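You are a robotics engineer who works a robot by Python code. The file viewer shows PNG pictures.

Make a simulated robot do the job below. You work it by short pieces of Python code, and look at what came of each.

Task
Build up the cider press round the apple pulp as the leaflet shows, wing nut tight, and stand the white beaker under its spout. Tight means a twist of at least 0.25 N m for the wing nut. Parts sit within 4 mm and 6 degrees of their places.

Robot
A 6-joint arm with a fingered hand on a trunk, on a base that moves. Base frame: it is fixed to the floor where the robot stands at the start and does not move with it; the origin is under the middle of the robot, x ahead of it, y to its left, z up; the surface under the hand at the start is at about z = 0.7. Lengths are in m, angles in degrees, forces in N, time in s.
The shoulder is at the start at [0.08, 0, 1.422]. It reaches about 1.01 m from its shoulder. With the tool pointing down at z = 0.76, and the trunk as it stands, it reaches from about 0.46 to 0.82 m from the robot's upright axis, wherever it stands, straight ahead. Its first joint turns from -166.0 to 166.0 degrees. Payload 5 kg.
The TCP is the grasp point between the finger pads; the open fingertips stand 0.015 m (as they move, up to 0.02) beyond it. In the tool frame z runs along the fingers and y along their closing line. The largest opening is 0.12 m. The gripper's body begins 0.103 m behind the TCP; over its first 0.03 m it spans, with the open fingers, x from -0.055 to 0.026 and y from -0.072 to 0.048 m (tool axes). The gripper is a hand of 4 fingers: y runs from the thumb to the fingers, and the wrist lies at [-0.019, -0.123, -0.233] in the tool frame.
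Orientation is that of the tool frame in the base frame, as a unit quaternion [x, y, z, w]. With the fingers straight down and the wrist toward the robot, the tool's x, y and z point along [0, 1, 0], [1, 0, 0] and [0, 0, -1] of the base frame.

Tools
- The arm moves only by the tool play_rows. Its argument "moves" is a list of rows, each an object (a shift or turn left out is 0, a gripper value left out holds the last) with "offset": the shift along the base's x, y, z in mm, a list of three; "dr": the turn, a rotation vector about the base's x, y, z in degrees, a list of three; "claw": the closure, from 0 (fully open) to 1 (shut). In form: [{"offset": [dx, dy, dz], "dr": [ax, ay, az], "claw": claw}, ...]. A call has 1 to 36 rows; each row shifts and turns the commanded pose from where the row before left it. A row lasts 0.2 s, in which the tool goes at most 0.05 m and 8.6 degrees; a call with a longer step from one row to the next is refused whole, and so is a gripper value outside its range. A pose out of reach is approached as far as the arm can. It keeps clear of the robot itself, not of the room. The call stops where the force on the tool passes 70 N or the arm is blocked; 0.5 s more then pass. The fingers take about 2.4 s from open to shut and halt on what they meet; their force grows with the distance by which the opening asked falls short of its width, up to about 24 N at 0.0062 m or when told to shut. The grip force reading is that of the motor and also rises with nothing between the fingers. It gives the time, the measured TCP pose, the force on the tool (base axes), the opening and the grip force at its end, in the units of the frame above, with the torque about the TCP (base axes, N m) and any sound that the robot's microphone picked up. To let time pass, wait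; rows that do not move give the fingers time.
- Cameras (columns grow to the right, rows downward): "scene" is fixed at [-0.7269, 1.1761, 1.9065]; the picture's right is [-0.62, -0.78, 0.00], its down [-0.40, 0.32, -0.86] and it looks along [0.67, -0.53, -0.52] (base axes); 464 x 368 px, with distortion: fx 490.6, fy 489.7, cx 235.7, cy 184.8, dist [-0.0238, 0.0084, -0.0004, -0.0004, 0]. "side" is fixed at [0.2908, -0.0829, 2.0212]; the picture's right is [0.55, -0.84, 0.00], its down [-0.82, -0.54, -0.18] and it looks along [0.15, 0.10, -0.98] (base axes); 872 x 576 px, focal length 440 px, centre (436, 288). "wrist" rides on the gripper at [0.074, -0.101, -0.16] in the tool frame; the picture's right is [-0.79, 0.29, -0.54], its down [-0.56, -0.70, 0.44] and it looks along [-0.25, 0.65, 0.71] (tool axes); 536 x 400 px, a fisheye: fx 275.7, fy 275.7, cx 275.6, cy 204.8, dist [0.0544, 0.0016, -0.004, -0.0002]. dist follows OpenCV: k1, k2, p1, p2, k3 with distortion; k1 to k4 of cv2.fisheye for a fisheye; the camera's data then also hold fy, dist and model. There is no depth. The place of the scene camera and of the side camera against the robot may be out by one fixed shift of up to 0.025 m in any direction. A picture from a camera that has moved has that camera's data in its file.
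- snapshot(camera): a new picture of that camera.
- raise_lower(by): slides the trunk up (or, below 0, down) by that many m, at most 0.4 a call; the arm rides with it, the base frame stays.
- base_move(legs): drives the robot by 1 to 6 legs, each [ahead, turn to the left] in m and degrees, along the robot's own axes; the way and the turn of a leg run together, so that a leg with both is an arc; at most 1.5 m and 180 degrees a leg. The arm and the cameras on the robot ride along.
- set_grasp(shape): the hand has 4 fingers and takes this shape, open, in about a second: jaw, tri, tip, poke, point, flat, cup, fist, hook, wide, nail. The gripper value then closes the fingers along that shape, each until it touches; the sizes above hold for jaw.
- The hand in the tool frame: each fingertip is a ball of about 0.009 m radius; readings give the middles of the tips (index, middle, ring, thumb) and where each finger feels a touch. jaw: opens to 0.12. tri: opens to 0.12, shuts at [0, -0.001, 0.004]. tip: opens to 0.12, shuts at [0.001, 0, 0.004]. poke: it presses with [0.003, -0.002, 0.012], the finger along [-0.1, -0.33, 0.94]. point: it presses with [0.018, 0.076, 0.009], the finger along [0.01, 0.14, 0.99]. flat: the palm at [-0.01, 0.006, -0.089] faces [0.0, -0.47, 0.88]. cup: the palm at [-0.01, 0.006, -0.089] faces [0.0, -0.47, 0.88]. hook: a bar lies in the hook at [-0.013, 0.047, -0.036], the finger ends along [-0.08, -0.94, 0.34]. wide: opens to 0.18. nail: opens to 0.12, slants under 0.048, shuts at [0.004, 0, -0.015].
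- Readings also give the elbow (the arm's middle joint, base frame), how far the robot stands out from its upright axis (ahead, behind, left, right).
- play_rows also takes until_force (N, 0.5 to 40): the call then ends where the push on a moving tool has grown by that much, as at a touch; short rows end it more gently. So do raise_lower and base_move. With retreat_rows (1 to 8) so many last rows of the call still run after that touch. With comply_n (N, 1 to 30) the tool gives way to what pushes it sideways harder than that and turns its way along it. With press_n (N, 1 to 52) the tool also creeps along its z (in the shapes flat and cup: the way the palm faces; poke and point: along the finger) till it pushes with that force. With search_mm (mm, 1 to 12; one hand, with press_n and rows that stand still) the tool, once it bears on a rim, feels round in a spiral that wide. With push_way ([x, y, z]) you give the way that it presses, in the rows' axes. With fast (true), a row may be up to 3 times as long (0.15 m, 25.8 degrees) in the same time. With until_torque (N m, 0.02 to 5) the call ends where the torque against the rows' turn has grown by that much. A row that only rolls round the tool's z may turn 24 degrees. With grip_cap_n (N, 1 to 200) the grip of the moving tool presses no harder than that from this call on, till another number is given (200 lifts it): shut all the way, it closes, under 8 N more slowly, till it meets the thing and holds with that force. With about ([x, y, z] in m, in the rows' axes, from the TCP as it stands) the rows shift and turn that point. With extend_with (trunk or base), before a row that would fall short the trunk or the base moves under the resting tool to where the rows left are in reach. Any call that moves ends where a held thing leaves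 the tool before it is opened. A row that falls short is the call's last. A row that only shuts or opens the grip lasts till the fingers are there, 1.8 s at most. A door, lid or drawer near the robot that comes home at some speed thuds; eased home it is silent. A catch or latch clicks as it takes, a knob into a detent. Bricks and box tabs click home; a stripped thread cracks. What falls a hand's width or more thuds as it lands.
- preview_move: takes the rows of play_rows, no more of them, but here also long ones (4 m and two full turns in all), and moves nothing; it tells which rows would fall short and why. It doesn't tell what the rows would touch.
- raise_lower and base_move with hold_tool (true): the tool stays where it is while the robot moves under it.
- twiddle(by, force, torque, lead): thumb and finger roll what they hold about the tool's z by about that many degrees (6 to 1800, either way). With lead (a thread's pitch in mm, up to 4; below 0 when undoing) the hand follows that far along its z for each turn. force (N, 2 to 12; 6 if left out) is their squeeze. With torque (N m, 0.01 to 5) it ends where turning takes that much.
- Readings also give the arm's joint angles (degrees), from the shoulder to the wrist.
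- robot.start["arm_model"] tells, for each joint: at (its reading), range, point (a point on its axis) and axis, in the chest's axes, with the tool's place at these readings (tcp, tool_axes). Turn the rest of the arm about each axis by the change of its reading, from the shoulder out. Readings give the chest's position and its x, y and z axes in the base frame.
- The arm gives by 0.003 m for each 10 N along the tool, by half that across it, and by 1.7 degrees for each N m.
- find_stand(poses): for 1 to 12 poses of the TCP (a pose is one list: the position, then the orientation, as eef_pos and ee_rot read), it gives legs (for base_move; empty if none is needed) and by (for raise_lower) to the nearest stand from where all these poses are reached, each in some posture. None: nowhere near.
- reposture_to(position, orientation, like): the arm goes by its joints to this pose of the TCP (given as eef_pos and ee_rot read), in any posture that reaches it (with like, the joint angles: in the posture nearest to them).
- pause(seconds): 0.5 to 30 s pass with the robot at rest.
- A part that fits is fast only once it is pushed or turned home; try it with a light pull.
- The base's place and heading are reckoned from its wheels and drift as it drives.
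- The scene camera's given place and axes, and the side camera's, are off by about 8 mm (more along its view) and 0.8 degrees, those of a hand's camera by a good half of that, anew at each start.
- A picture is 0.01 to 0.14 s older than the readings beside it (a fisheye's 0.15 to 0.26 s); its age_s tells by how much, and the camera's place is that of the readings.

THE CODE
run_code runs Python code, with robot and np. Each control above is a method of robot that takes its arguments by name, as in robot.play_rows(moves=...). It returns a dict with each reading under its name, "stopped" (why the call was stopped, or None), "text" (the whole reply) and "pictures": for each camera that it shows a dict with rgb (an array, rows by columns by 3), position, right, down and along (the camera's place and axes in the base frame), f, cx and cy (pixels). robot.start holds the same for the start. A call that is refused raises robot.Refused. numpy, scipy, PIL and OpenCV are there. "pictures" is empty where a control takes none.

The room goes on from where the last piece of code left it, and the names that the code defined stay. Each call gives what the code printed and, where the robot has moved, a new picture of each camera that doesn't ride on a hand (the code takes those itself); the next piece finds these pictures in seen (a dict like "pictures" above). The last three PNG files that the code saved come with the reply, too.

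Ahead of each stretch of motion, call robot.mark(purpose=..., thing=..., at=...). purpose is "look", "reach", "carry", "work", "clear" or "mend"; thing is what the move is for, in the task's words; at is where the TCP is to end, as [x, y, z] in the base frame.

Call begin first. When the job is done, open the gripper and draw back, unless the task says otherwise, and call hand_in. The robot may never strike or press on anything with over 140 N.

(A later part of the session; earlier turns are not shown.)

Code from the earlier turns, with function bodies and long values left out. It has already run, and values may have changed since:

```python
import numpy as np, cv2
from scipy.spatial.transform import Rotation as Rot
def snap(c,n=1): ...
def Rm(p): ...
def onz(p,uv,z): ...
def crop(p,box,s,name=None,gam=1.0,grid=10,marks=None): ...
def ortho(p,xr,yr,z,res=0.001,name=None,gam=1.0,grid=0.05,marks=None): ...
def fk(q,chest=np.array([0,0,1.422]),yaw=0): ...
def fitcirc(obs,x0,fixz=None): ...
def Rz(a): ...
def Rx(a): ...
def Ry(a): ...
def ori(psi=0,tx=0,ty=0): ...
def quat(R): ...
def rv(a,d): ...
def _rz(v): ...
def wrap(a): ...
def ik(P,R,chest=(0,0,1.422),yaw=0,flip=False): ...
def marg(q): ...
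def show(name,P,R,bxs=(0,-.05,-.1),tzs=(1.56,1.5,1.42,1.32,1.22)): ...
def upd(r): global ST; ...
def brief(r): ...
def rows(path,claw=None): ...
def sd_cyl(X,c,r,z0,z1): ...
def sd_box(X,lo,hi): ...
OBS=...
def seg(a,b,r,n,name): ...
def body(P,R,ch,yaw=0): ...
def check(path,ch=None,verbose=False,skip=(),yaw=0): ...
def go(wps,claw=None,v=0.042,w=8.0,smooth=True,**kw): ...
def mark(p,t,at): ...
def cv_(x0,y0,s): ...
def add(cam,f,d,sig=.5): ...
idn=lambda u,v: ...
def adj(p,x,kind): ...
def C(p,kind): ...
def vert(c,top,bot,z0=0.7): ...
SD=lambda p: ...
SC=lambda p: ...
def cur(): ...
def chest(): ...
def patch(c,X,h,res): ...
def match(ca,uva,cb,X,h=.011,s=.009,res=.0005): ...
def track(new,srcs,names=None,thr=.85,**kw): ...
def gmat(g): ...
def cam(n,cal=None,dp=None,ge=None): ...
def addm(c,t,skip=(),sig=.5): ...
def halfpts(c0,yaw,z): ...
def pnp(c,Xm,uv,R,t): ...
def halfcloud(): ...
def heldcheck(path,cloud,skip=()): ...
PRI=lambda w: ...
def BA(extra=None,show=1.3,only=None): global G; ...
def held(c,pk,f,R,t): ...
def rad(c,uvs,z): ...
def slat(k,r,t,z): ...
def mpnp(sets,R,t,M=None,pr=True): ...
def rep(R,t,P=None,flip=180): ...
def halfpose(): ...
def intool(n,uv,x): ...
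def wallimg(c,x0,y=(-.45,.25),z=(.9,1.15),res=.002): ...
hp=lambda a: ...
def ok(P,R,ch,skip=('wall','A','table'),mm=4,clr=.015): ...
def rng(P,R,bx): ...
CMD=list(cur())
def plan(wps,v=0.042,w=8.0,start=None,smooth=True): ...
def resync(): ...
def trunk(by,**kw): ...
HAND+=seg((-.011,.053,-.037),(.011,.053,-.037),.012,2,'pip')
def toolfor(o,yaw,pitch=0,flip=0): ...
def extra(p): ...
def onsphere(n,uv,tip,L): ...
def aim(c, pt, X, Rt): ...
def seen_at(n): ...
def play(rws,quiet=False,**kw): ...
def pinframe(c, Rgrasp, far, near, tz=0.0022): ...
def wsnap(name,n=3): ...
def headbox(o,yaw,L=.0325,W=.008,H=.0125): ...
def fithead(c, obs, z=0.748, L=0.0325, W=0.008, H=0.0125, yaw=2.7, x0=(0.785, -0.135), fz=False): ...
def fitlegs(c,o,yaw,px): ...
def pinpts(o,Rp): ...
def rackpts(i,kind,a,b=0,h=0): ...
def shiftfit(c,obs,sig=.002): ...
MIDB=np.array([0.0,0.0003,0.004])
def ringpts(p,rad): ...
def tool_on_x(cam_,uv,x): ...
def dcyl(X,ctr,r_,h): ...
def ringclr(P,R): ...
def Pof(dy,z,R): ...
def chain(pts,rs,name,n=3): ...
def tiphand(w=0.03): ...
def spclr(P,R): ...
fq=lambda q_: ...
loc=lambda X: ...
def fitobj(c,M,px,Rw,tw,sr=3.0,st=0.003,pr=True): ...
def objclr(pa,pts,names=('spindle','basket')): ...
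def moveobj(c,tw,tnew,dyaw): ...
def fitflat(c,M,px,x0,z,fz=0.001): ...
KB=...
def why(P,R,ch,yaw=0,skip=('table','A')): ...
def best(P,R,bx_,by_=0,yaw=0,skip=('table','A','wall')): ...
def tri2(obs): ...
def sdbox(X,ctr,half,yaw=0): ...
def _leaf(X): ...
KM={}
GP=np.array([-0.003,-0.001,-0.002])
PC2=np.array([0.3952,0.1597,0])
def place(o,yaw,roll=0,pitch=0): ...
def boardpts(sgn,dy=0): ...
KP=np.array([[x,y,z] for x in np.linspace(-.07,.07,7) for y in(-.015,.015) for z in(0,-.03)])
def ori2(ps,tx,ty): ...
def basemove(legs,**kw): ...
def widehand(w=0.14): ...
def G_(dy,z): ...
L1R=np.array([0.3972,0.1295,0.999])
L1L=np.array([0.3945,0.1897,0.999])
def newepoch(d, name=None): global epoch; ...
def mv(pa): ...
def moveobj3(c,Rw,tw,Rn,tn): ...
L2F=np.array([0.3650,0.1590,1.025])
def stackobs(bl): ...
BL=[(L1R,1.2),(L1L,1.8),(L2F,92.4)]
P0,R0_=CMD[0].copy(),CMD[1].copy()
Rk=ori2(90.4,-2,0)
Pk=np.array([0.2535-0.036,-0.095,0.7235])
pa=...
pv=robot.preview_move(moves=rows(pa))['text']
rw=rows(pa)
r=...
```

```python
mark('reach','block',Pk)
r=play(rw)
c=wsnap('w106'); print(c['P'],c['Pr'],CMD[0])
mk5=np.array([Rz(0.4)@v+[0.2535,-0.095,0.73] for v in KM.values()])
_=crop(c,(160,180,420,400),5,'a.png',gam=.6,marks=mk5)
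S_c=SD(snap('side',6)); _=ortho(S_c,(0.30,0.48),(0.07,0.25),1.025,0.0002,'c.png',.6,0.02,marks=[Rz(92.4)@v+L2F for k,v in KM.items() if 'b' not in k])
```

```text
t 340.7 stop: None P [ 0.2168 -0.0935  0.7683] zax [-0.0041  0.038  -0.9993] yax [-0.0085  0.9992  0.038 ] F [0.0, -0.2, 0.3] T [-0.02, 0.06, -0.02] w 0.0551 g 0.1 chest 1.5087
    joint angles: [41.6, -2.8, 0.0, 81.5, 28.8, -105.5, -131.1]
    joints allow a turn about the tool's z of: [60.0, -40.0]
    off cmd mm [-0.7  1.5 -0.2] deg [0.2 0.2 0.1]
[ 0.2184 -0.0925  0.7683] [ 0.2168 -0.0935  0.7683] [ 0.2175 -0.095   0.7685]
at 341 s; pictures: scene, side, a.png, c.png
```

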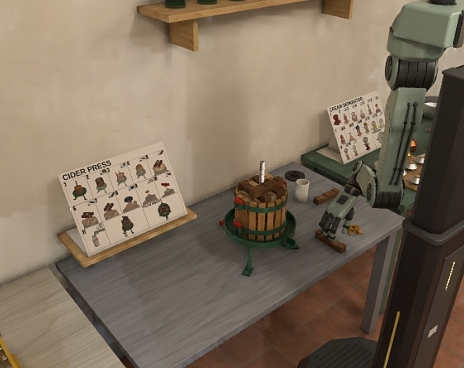

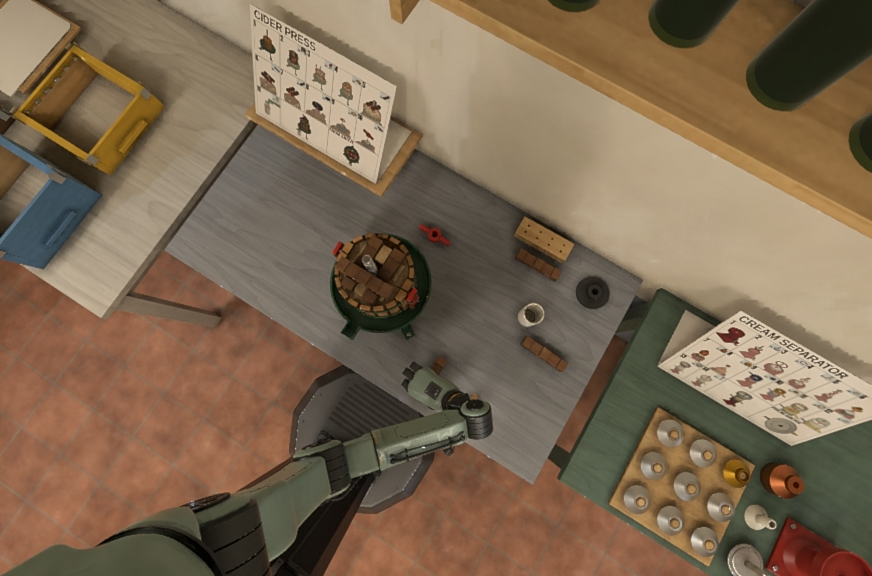

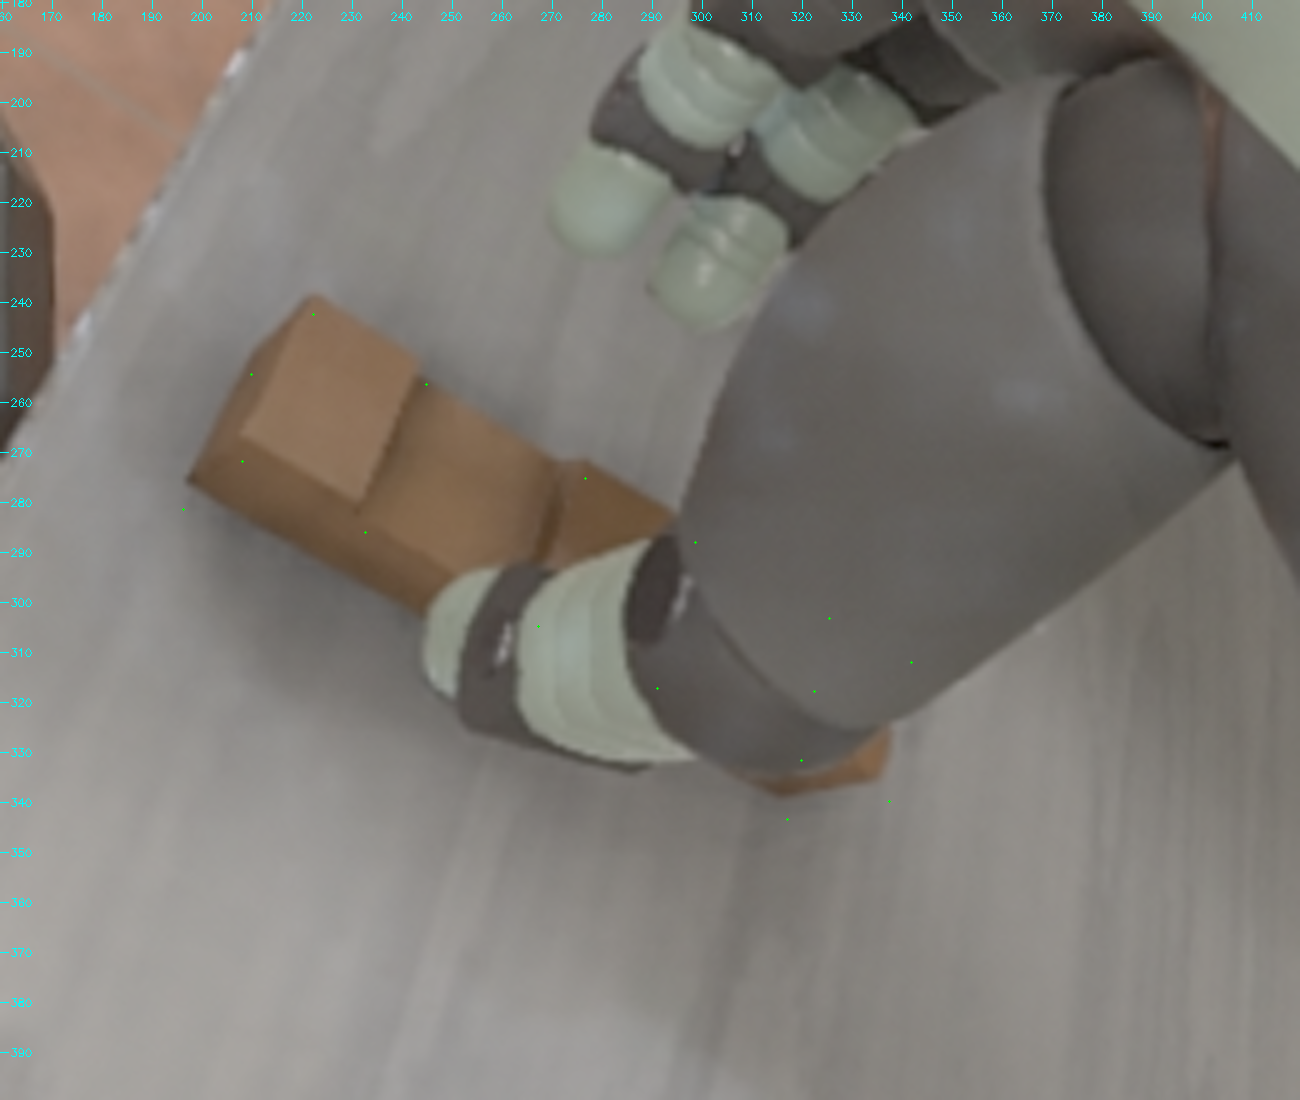

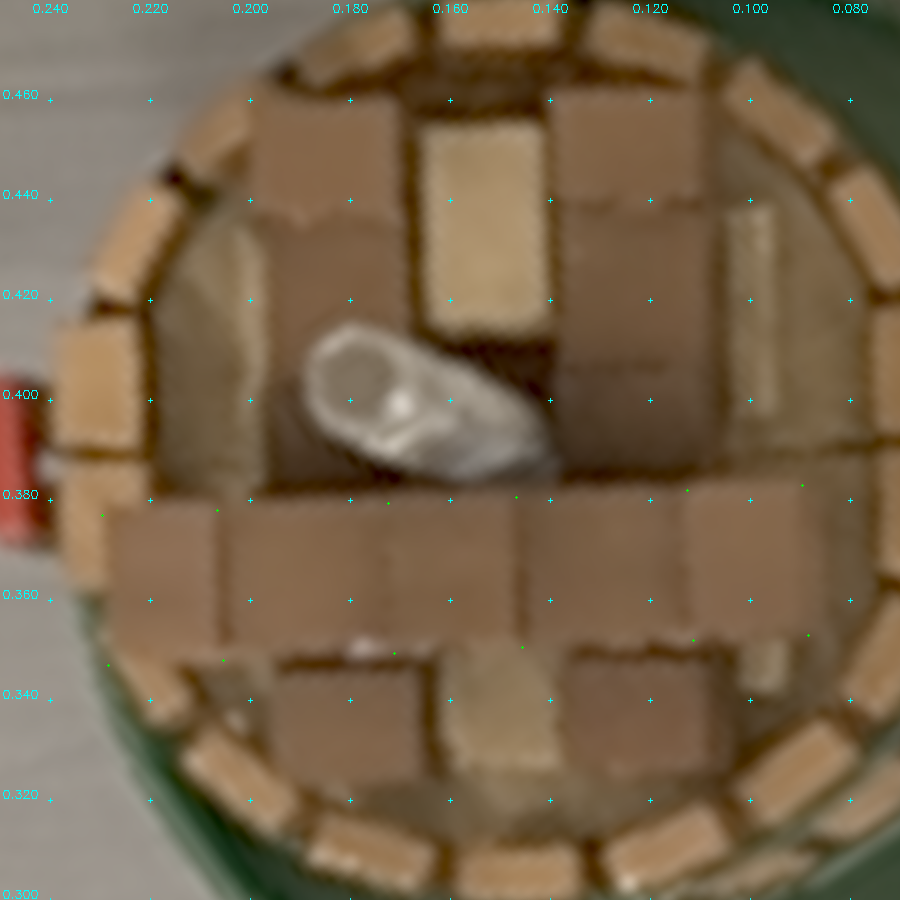

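```python
L2F=np.array([0.3655,0.1585,1.025])
px={'NL':(222.1,237.9),'NR':(207.5,265.9),'oL':(243.7,251.5),'oR':(231.5,279.7),'nL':(276.5,271.5),'NRb':(196.7,275.7),'FRb':(316.1,339.1),'FR':(335.5,335.3)}
ok_,yk=fitflat(c,KM,px,[0.2535,-0.095,0.4],0.73)
Rk=ori2(90+yk,-2,0)
T1=aim(c,np.zeros(3),ok_+Rz(yk)@[-0.036,0,-0.0065],Rk); print(T1[0]-CMD[0])
pa=plan([(T1[0]+[0,0,0.02],T1[1],.02),(T1[0],T1[1],.012)])
r=play(rows(pa))
if not r['stopped'] and abs(r['ft_force'][2])<2:
    r=play([{'claw':0.875},{'claw':0.875}],grip_cap_n=16)
c=wsnap('w107'); print(c['P'],c['Pr'],CMD[0])
_=crop(c,(200,180,420,360),6,'a.png',gam=.6,marks=np.array([Rz(yk)@v+ok_ for v in KM.values()]))
```

```text
fit [ 0.2515 -0.0907  0.0641 -0.0008] [ 0.  -0.5  0.2  0.   0.6 -0.1  0.5  0.6 -0.8 -1.  -0.6  0.4 -0.3  0.4  0.4  0.2]
[-0.0029  0.0017 -0.0455]
t 342.1 stop: None P [ 0.2161 -0.0932  0.723 ] zax [ 0.002   0.034  -0.9994] yax [-0.0006  0.9994  0.034 ] F [-0.7, 0.3, 0.0] T [0.01, -0.01, 0.0] w 0.0551 g 0.0 chest 1.5087
    joint angles: [42.0, -1.1, 0.0, 71.8, 28.0, -98.0, -135.1]
    joints allow a turn about the tool's z of: [70.0, -50.0]
    off cmd mm [1.5 0.1 0. ] deg [ 0.2  0.2 -0. ]
t 343.3 stop: None P [ 0.2163 -0.0933  0.7233] zax [ 0.002   0.034  -0.9994] yax [-0.0026  0.9994  0.034 ] F [-0.8, 0.3, 0.6] T [0.04, 0.02, 0.04] w 0.0265 g 16.5 chest 1.5088
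    mean force: [-0.05, 0.02, 0.19]
    touch: [[0.0082, 0.0145, 0.0039], [-0.0146, 0.0156, 0.0045], [-0.0359, 0.0139, 0.0001], [0.0004, -0.0146, 0.0036]]
    joint angles: [41.9, -1.1, 0.0, 71.8, 28.0, -98.1, -135.1]
    joints allow a turn about the tool's z of: [70.0, -50.0]
    off cmd mm [1.7 0.  0.3] deg [0.2 0.2 0.1]
[ 0.2142 -0.091   0.723 ] [ 0.2163 -0.0933  0.7233] [ 0.2146 -0.0933  0.723 ]
at 343 s; pictures: scene, side, a.png
```

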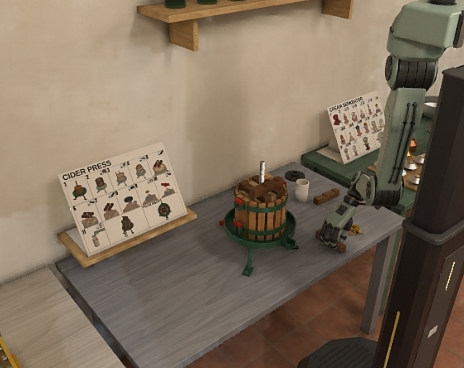

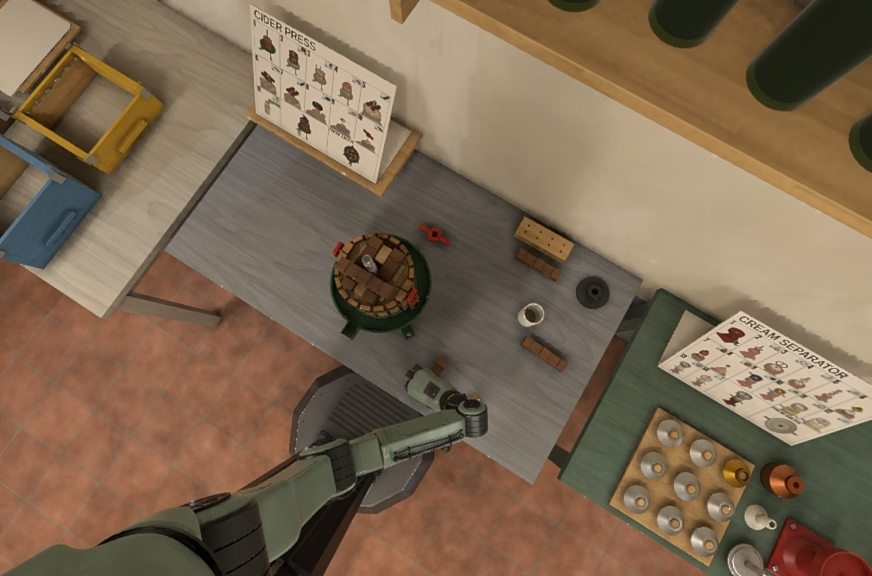

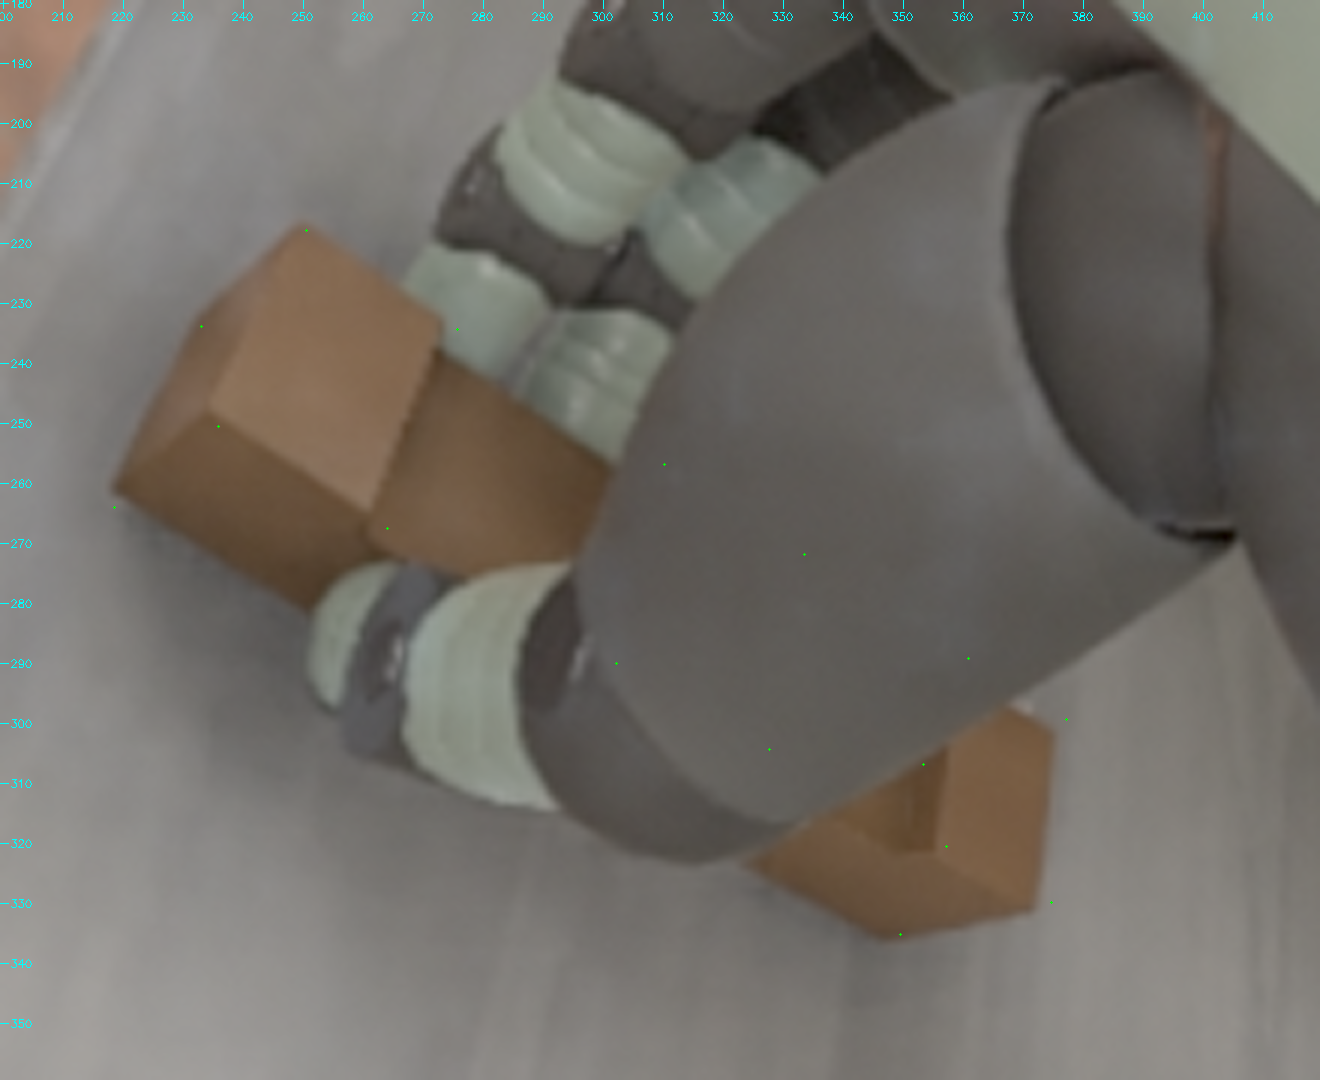

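```python
px={'NL':(250.0,216.5),'NR':(234.0,248.0),'oL':(273.3,232.5),'oR':(260.8,265.2),'NRb':(217.8,261.2),'FL':(375.3,302.0),'FR':(372.3,331.2),'FRb':(347.0,336.3),'fR':(355.7,321.5)}
Rw,tw=fitobj(c,KM,px,Rz(yk),ok_,st=0.002)
trel=c['R'].T@(tw-c['P']); Rrel=c['R'].T@Rw; print(trel,Rot.from_matrix(Rrel).as_euler('xyz',degrees=True))
HAND[:]=widehand(0.03)
L2B=np.array([0.4255,0.1610,1.025])
Pf,Rf=place(L2B,2.4-90); print(Pf,spclr(Pf,Rf))
P0,R0_=CMD[0].copy(),CMD[1].copy()
pa=plan([(P0+[0.004,0,0.04],R0_,.025),((0.29,-0.09,0.86),ori2(70,-2,0)),((0.42,-0.02,1.02),ori2(28,-2,0)),((0.495,0.09,1.055),ori2(8,-2,0)),((0.49,0.19,1.05),Rf,.035),(Pf+[0.003,0.001,0.014],Rf,.025)])
check(pa); print(objclr(pa,KP,('spindle','basket','stack','tray')),[spclr(*x)[0] for x in pa[-10:]])
print(robot.preview_move(moves=rows(pa))['text'][:200])
```

```text
pos [ 0.2503 -0.0904  0.7275] rpy [ 0.2  -0.5  -1.71] res [-0.4 -0.2 -0.2 -0.5  1.   0.8  0.6  0.1 -0.5  0.1  0.4 -0.8 -0.   0.2  0.4  0.3 -1.1 -0. ]
[-0.0361  0.0007 -0.0045] [ 178.3602    0.4828 -178.225 ]
[0.4222 0.197  1.0208] (np.float64(16.2), 'thumb')
rows 21 joint margin (np.float64(9.7), 4, array([  40.,   -3.,    0.,   89.,   34., -105., -118.])) elbow (np.float64(0.089), np.float64(-0.005), 8) {'spindle': (0.013, 'thumb', 19), 'table': (0.009, 'middle', 0), 'basket': (0.043, 'middle', 21), 'stack': (0.015, 'thumb', 21)}
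{'spindle': 0.0094, 'basket': 0.031, 'stack': 0.01, 'tray': 0.0852} [np.float64(120.2), np.float64(98.8), np.float64(71.3), np.float64(46.4), np.float64(28.3), np.float64(23.1), np.float64(18.2), np.float64(12.9), np.float64(15.7), np.float64(16.9)]
every row is in reach
fingertips at the last pose, as now bent (base frame): [[0.448, 0.205, 1.031], [0.45, 0.183, 1.032], [0.45, 0.161, 1.034], [0.405, 0.194, 1.032]]
at 343 s; pictures: scene, side
```

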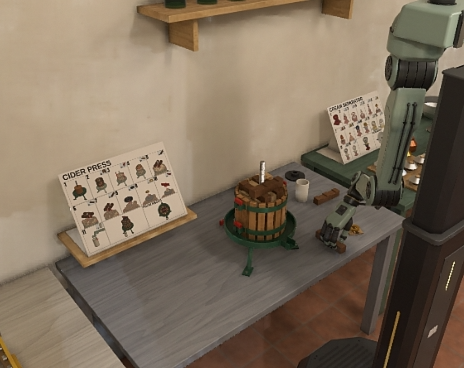

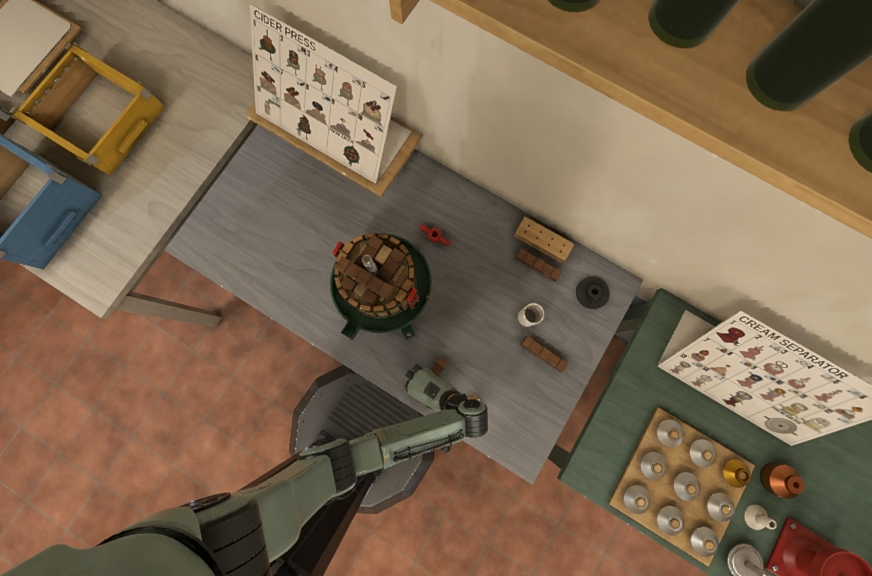

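```python
mark('carry','block',Pf)
r=play(rows(pa))
c=wsnap('w108'); print(c['P'],c['Pr'],CMD[0])
mk=np.array([Rz(yw)@v+o_ for o_,yw in ((L1R,1.0),(L1L,2.0),(L2F,92.4)) for k,v in KM.items() if 'b' not in k]+[[PC2[0],PC2[1],1.096]])
_=crop(c,(150,150,420,400),5,'a.png',gam=.6,marks=mk)
S_c=SD(snap('side',6)); _=ortho(S_c,(0.31,0.49),(0.06,0.24),1.037,0.0002,'c.png',.6,0.02)
```

```text
t 348.2 stop: None P [0.4251 0.1986 1.0361] zax [ 0.0292  0.0138 -0.9995] yax [0.9968 0.0741 0.0302] F [0.9, 0.7, -0.6] T [0.02, -0.02, 0.02] w 0.0254 g 11.4 chest 1.5087
    touch: [[0.0078, 0.0145, 0.0039], [-0.0138, 0.0135, 0.0036], [-0.0348, 0.0125, 0.0002], [0.0, -0.0152, 0.0037]]
    joint angles: [-27.5, 2.0, 0.0, 122.7, -13.6, -88.2, 19.1]
    joints allow a turn about the tool's z of: [50.0, -100.0]
    off cmd mm [-0.1  0.6  1.3] deg [ 0.2 -0.1  0.1]
[0.4246 0.1996 1.0355] [0.4251 0.1986 1.0361] [0.4252 0.198  1.0348]
at 348 s; pictures: scene, side, a.png, c.png
```

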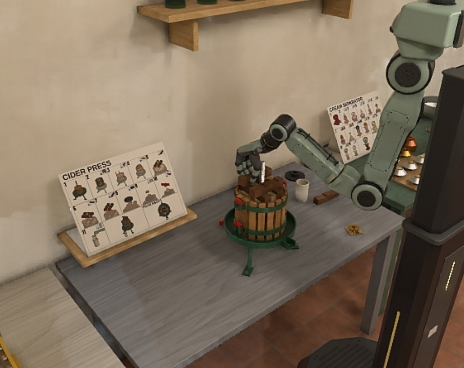

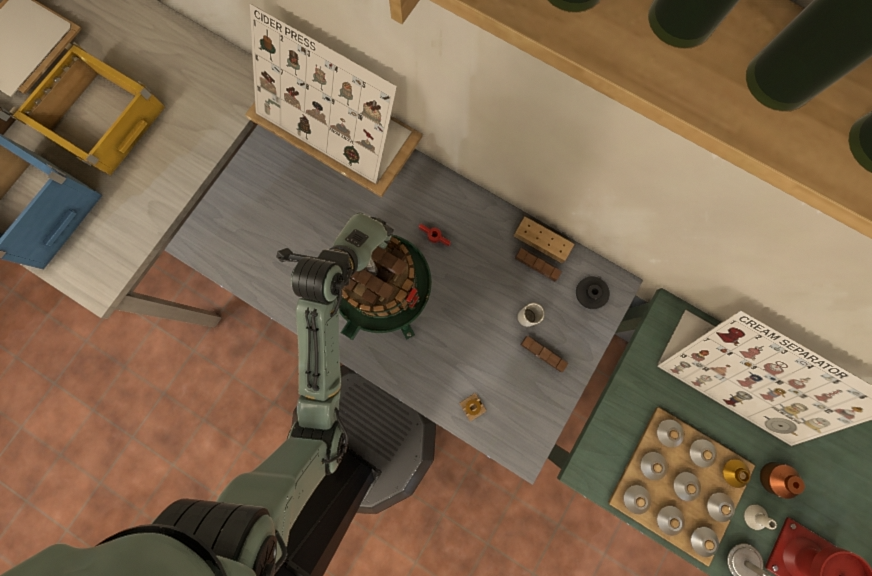

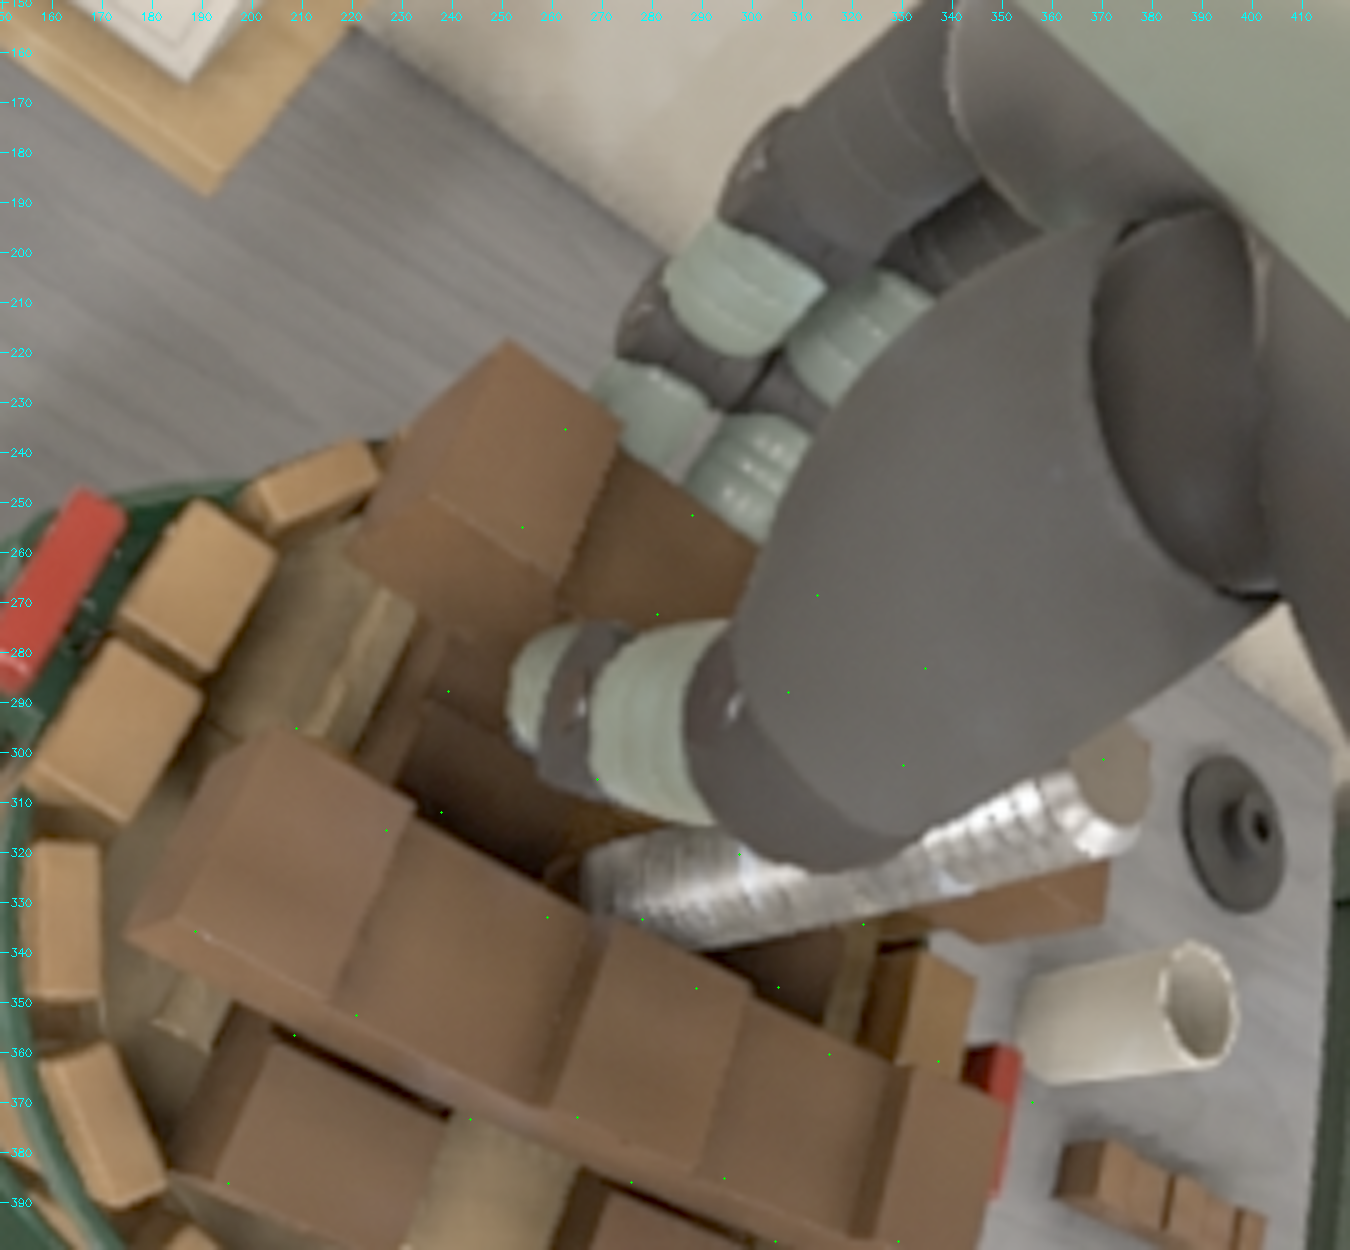

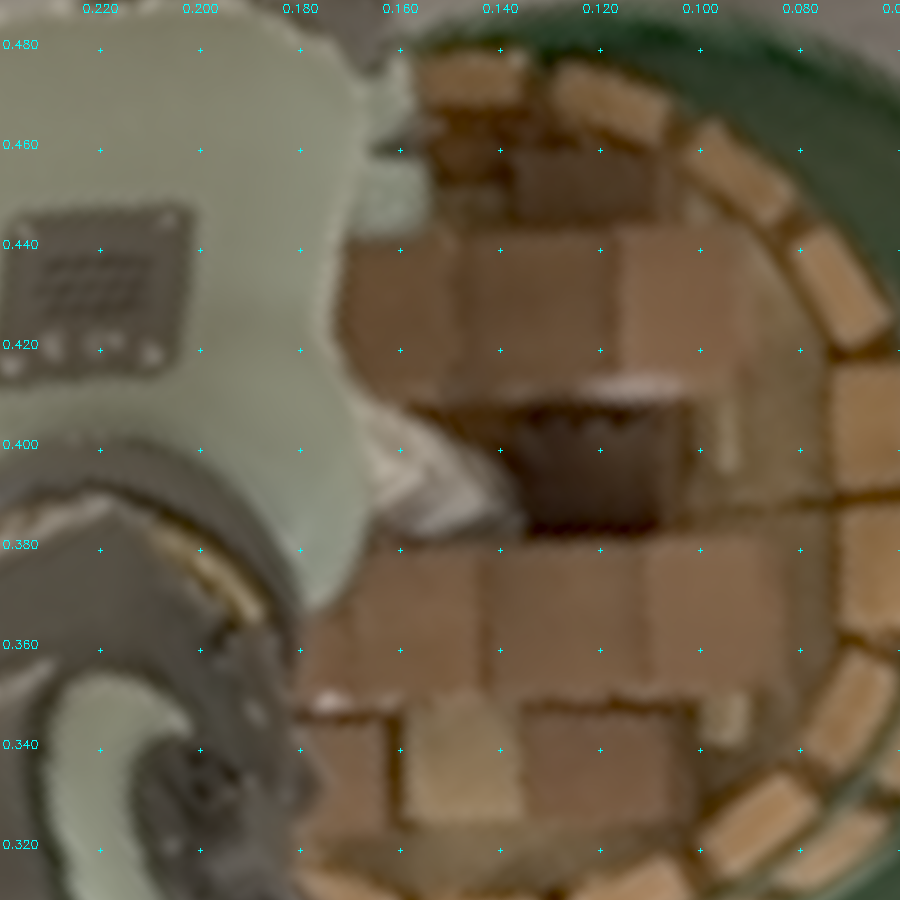

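```python
pF={'FR':(204.3,294.9),'FL':(185.1,332.9),'fR':(232.9,310.5),'fL':(216.5,350.1),'mR':(272.5,333.5),'mL':(259.5,371.1),'nR':(300.3,347.5),'nL':(288.9,383.5),'oR':(332.5,362.5),'NR':(350.5,371.1)}
oF,yF=fitflat(c,KM,pF,[0.3655,0.1585,92.4],1.025,fz=0.002)
px={'NL':(251.1,217.1),'NR':(235.1,248.5),'oL':(273.9,234.1),'oR':(259.5,266.5),'NRb':(219.1,259.1),'FR':(370.1,333.5),'FRb':(345.1,338.3)}
Rw,tw=fitobj(c,KM,px,c['R']@Rrel,c['P']+c['R']@trel,st=0.0015)
print(onz(c,(372,303.5),1.096), tw-oF)
```

```text
fit [ 0.3654  0.1604 91.5839 -0.0042] [ 0.8 -1.  -0.5  0.5  0.7  0.4 -0.6  0.3  0.6 -0.6 -0.2  0.5 -0.3 -0.7 -0.3  0.8 -0.6 -0.3  0.4 -0.3]
pos [0.428  0.1624 1.037 ] rpy [  2.64   0.31 -88.87] res [-0.2 -0.1 -1.3 -0.5  1.1  0.2  1.1 -0.5 -0.7  1.  -0.3  0.6  0.4 -0.6]
[[0.3947 0.158  1.096 ]] [0.0626 0.002  0.0162]
at 348 s; pictures: none, as the robot has not moved
```

```python
T1=moveobj3(c,Rw,tw,Rz(-87.9)@Rx(1.0)@Ry(0.2),tw+[-0.0018,-0.0008,-0.008])
pa=plan([T1],v=0.004,smooth=False)
rw=rows(pa)+[{'offset':[0,0,-1.5]} for _ in range(8)]
r=play(rw,until_force=2.5)
c=wsnap('w109'); print(c['P'],c['Pr'],CMD[0])
_=crop(c,(150,150,420,400),5,'a.png',gam=.6)
S_c=SD(snap('side',6)); _=ortho(S_c,(0.31,0.49),(0.06,0.24),1.025,0.0002,'c.png',.5,0.02)
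_=crop(SC(snap('scene',6)),(225,130,305,220),10,'b.png',gam=.7)
```

```text
t 351.0 stop: stopped in row 11: the force on the tool changed by as much as was asked; the commanded pose now lies on the row's line, as far along as the tool got P [0.4224 0.1954 1.017 ] zax [-0.0018  0.0098 -1.    ] yax [ 0.9958  0.0912 -0.0009] F [0.3, 1.1, 0.9] T [0.01, -0.02, -0.03] w 0.0268 g 11.2 chest 1.5087
    touch: [[0.008, 0.0149, 0.0043], [-0.0142, 0.0138, 0.0041], [-0.0346, 0.0136, 0.0012], [-0.0011, -0.016, 0.0032]]
    joint angles: [-26.7, 1.5, 0.0, 120.5, -12.1, -87.0, 18.3]
    joints allow a turn about the tool's z of: [60.0, -100.0]
    stopped in row 11: the force on the tool changed by as much as was asked; the commanded pose now lies on the row's line, as far along as the tool got
    off cmd mm [0. 0. 0.] deg [0. 0. 0.]
[0.4223 0.1979 1.017 ] [0.4224 0.1954 1.017 ] [0.4224 0.1954 1.017 ]
at 351 s; pictures: scene, side, a.png, c.png, b.png
```

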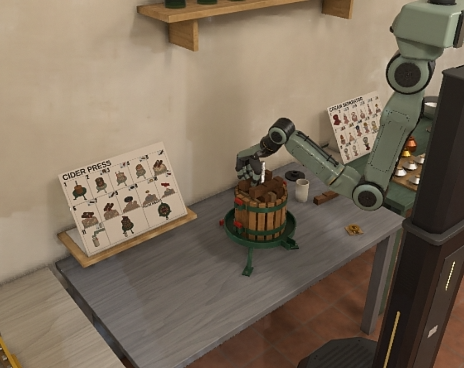

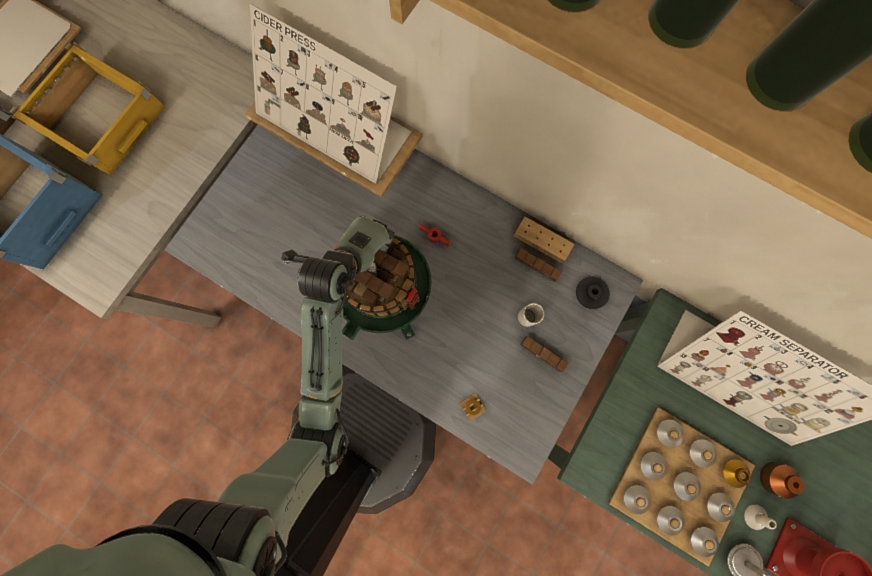

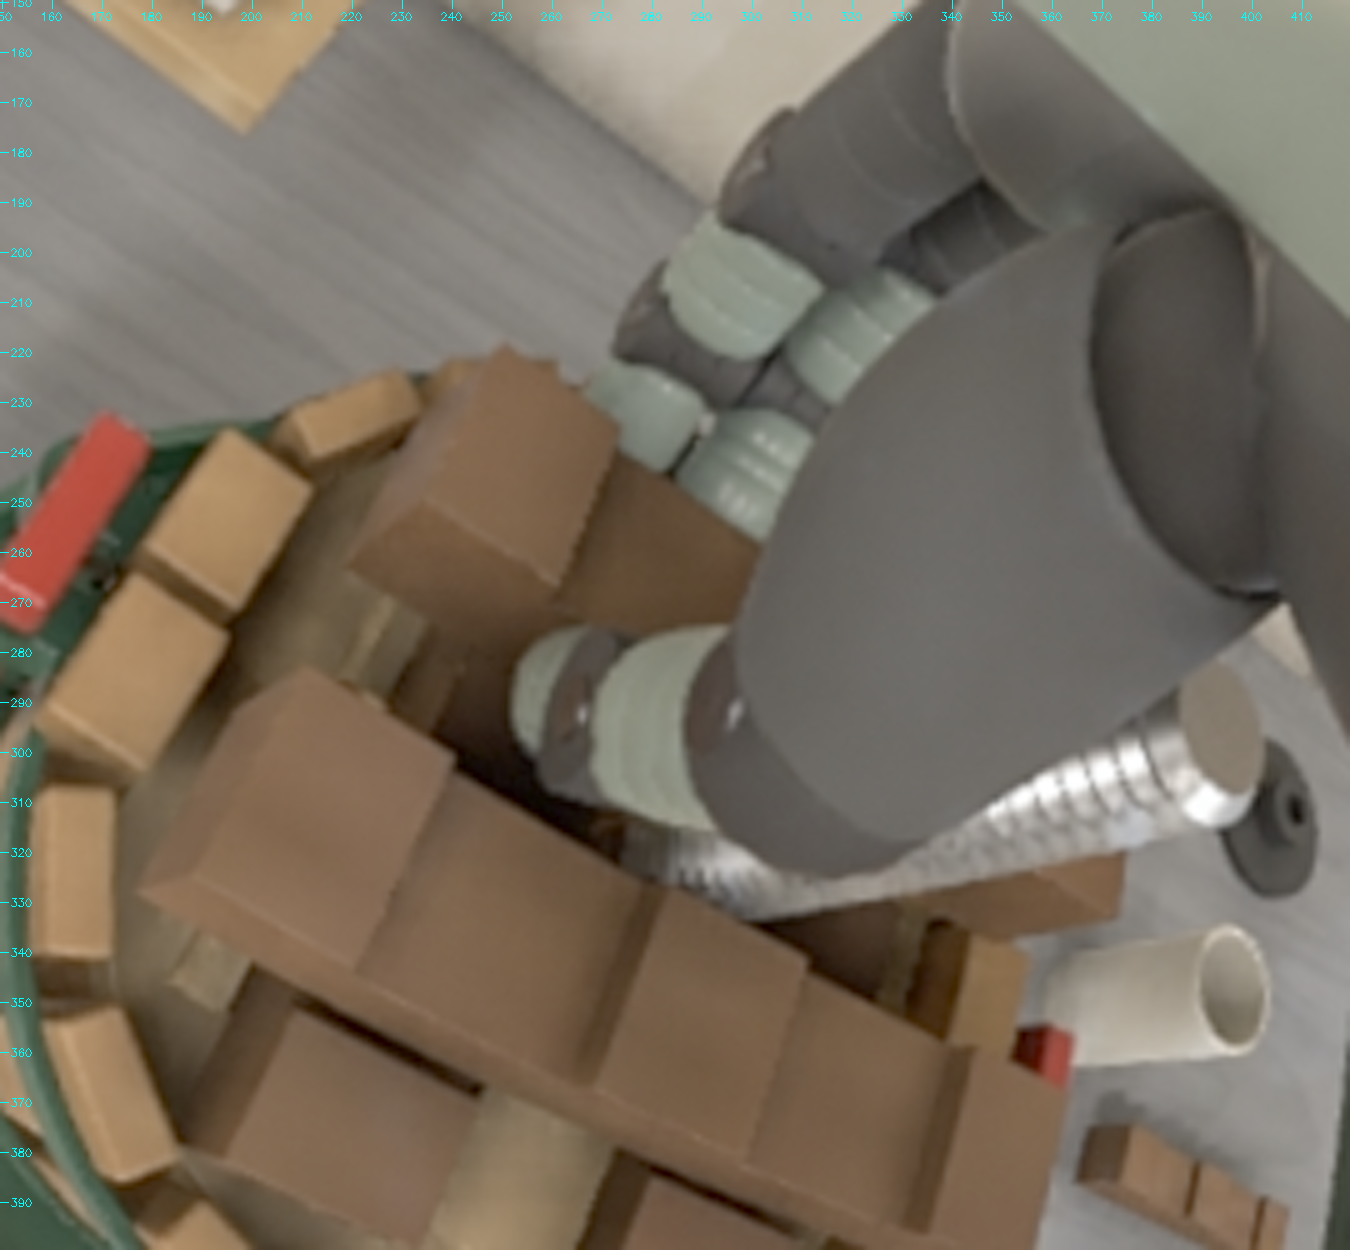

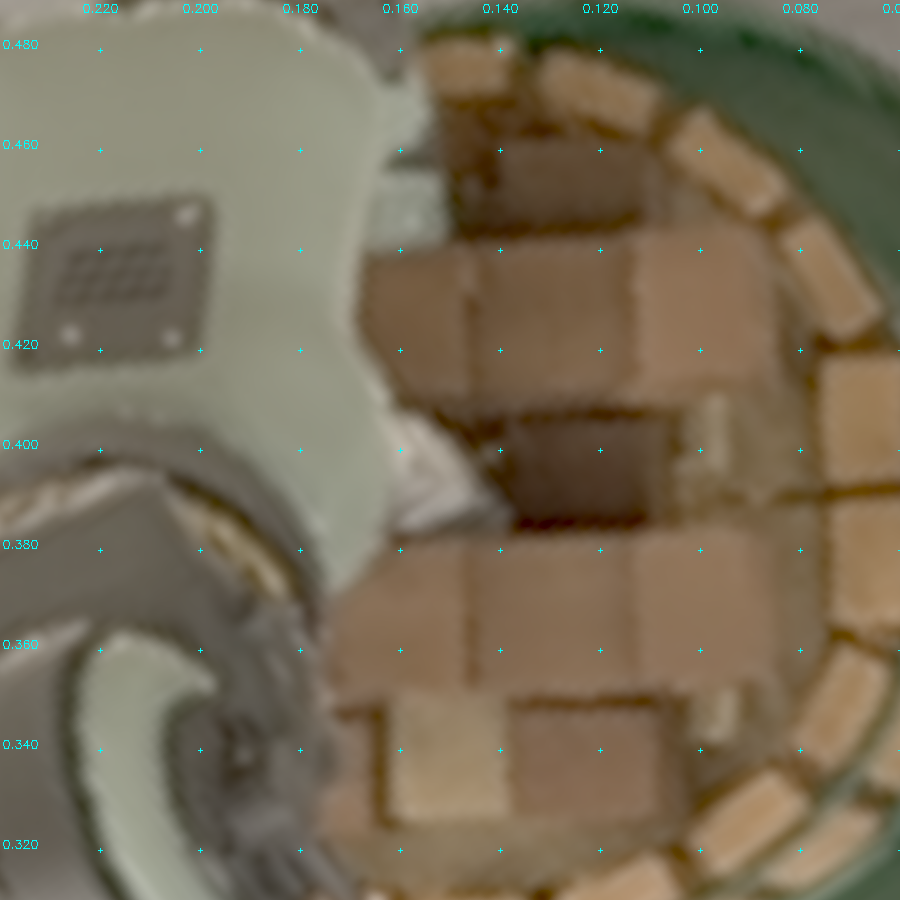

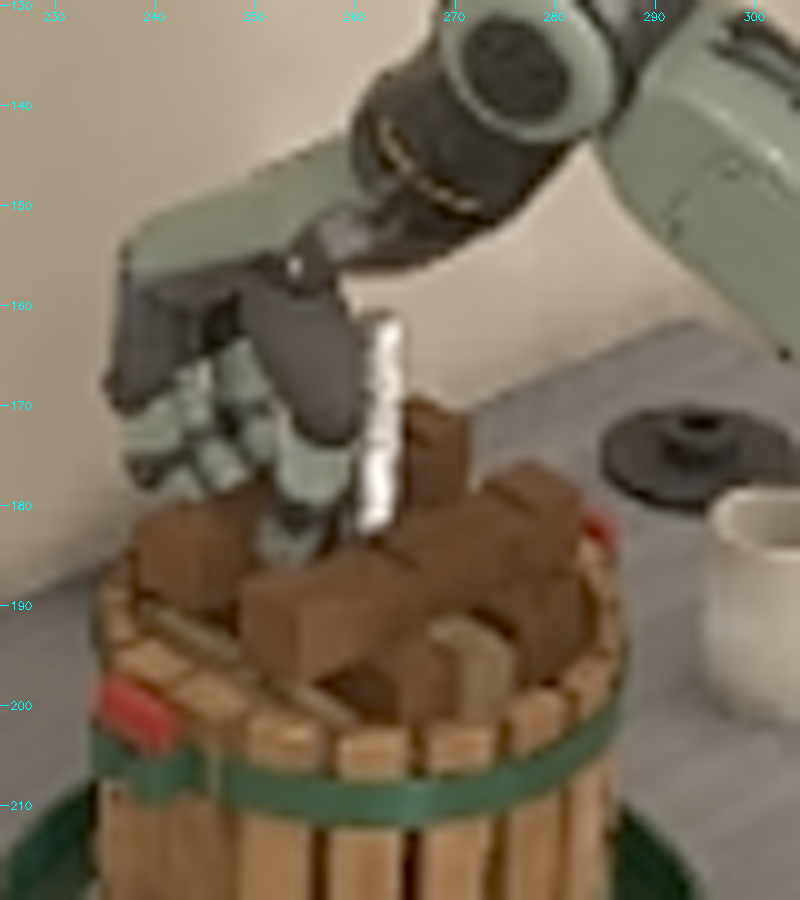

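```python
pF={'FR':(210.5,282.5),'FL':(188.1,325.1),'fR':(240.7,301.5),'fL':(221.1,343.9),'mR':(282.5,326.9),'mL':(268.5,367.9),'nR':(311.5,341.7),'nL':(299.1,382.5),'oR':(344.5,358.7),'oL':(335.1,396.5),'NR':(363.1,367.5)}
oF,yF=fitflat(c,KM,pF,[0.3655,0.1585,92.4],1.025,fz=0.002)
px={'NL':(250.5,218.1),'NR':(235.1,249.9),'oL':(273.5,235.1),'oR':(259.5,267.1),'NRb':(218.9,262.1),'FR':(373.5,332.5),'FRb':(347.5,337.5)}
Rw,tw=fitobj(c,KM,px,c['R']@Rrel,c['P']+c['R']@trel,st=0.0015)
o2,y2=fitflat(c,KM,px,[0.425,0.16,-88],oF[2],fz=0.001)
print(onz(c,(393.5,295.5),1.096), tw-oF,o2-oF)
```

```text
fit [ 0.3647  0.1616 92.0427 -0.0035] [ 0.1  0.1 -0.7  0.1  0.4  0.2  0.2  0.4  0.7 -0.6 -0.7  0.  -0.  -0.1 -0.2 -0.5 -0.  -0.2 -0.3  0.1  0.7  0.4]
pos [0.4264 0.1606 1.0196] rpy [ -0.35  -0.9  -86.99] res [-0.6  0.1 -1.4 -0.4  1.1 -0.1  1.5 -0.2 -0.4  0.4 -0.9  0.2  0.7 -0.2]
fit [  0.4255   0.161  -86.4984  -0.0006] [-0.4 -0.3 -1.3 -0.1  1.4 -0.3  1.9  0.3 -0.9  0.3 -1.1  0.4  0.3 -0.4]
[[0.394  0.1586 1.096 ]] [ 0.0617 -0.0009 -0.0019] [ 0.0609 -0.0006 -0.0006]
at 351 s; pictures: none, as the robot has not moved
```

```python
T1=moveobj(c,tw,tw+[-0.0003,0.0022,0.0005],-1.0)
r=play(rows([tuple(CMD),T1])+[{}])
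mark('clear','block',CMD[0]+[0,0,0.03])
r=play([{'offset':[0,0,0.5],'claw':0.79},{'offset':[0,0,1.0],'claw':0.78}]); print(r.get('touch'))
BL=[(L1R,1.2),(L1L,1.8),(L2F,92.2),(L2B,92.2)]; OBS['stack']=stackobs(BL)
HAND[:]=widehand(0.04)
for nm,(x,y,yw) in (('K2',KB['K2']),):
    for ps in (yw-180,yw):
        print(ps,rng((x,y,0.7225),ori2(ps,0,0),-0.1),rng((x,y,0.78),ori2(ps,0,0),-0.1))
print(GP,MIDB)
```

```text
t 351.9 stop: None P [0.424  0.2003 1.0177] zax [-0.0019  0.0127 -0.9999] yax [ 0.9972  0.0743 -0.0009] F [-1.4, 0.4, -1.6] T [-0.01, 0.05, -0.01] w 0.0245 g 10.3 chest 1.5087
    touch: [[0.0075, 0.015, 0.0054], [-0.014, 0.0137, 0.0041], [-0.0353, 0.0128, 0.0008], [0.0006, -0.0163, 0.0031]]
    joint angles: [-27.5, 1.8, 0.0, 120.2, -13.2, -87.3, 19.8]
    joints allow a turn about the tool's z of: [60.0, -100.0]
    off cmd mm [1.3 2.6 0.2] deg [0.2 0.  0. ]
t 353.4 stop: None P [0.4225 0.1997 1.0177] zax [-0.0019  0.0127 -0.9999] yax [ 0.9972  0.0743 -0.0009] F [-0.9, 0.0, -0.7] T [0.01, 0.0, -0.01] w 0.0395 g 0.0 chest 1.5087
    joint angles: [-27.5, 1.9, 0.0, 120.3, -13.1, -87.5, 19.7]
    joints allow a turn about the tool's z of: [60.0, -100.0]
    off cmd mm [-0.2  2.  -1.3] deg [0.2 0.  0. ]
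None
-91.3 1.10-1.46 1.14-1.52
88.7 1.22-1.22 1.26-1.28
[-0.003 -0.001 -0.002] [0.     0.0003 0.004 ]
at 353 s; pictures: scene, side
```

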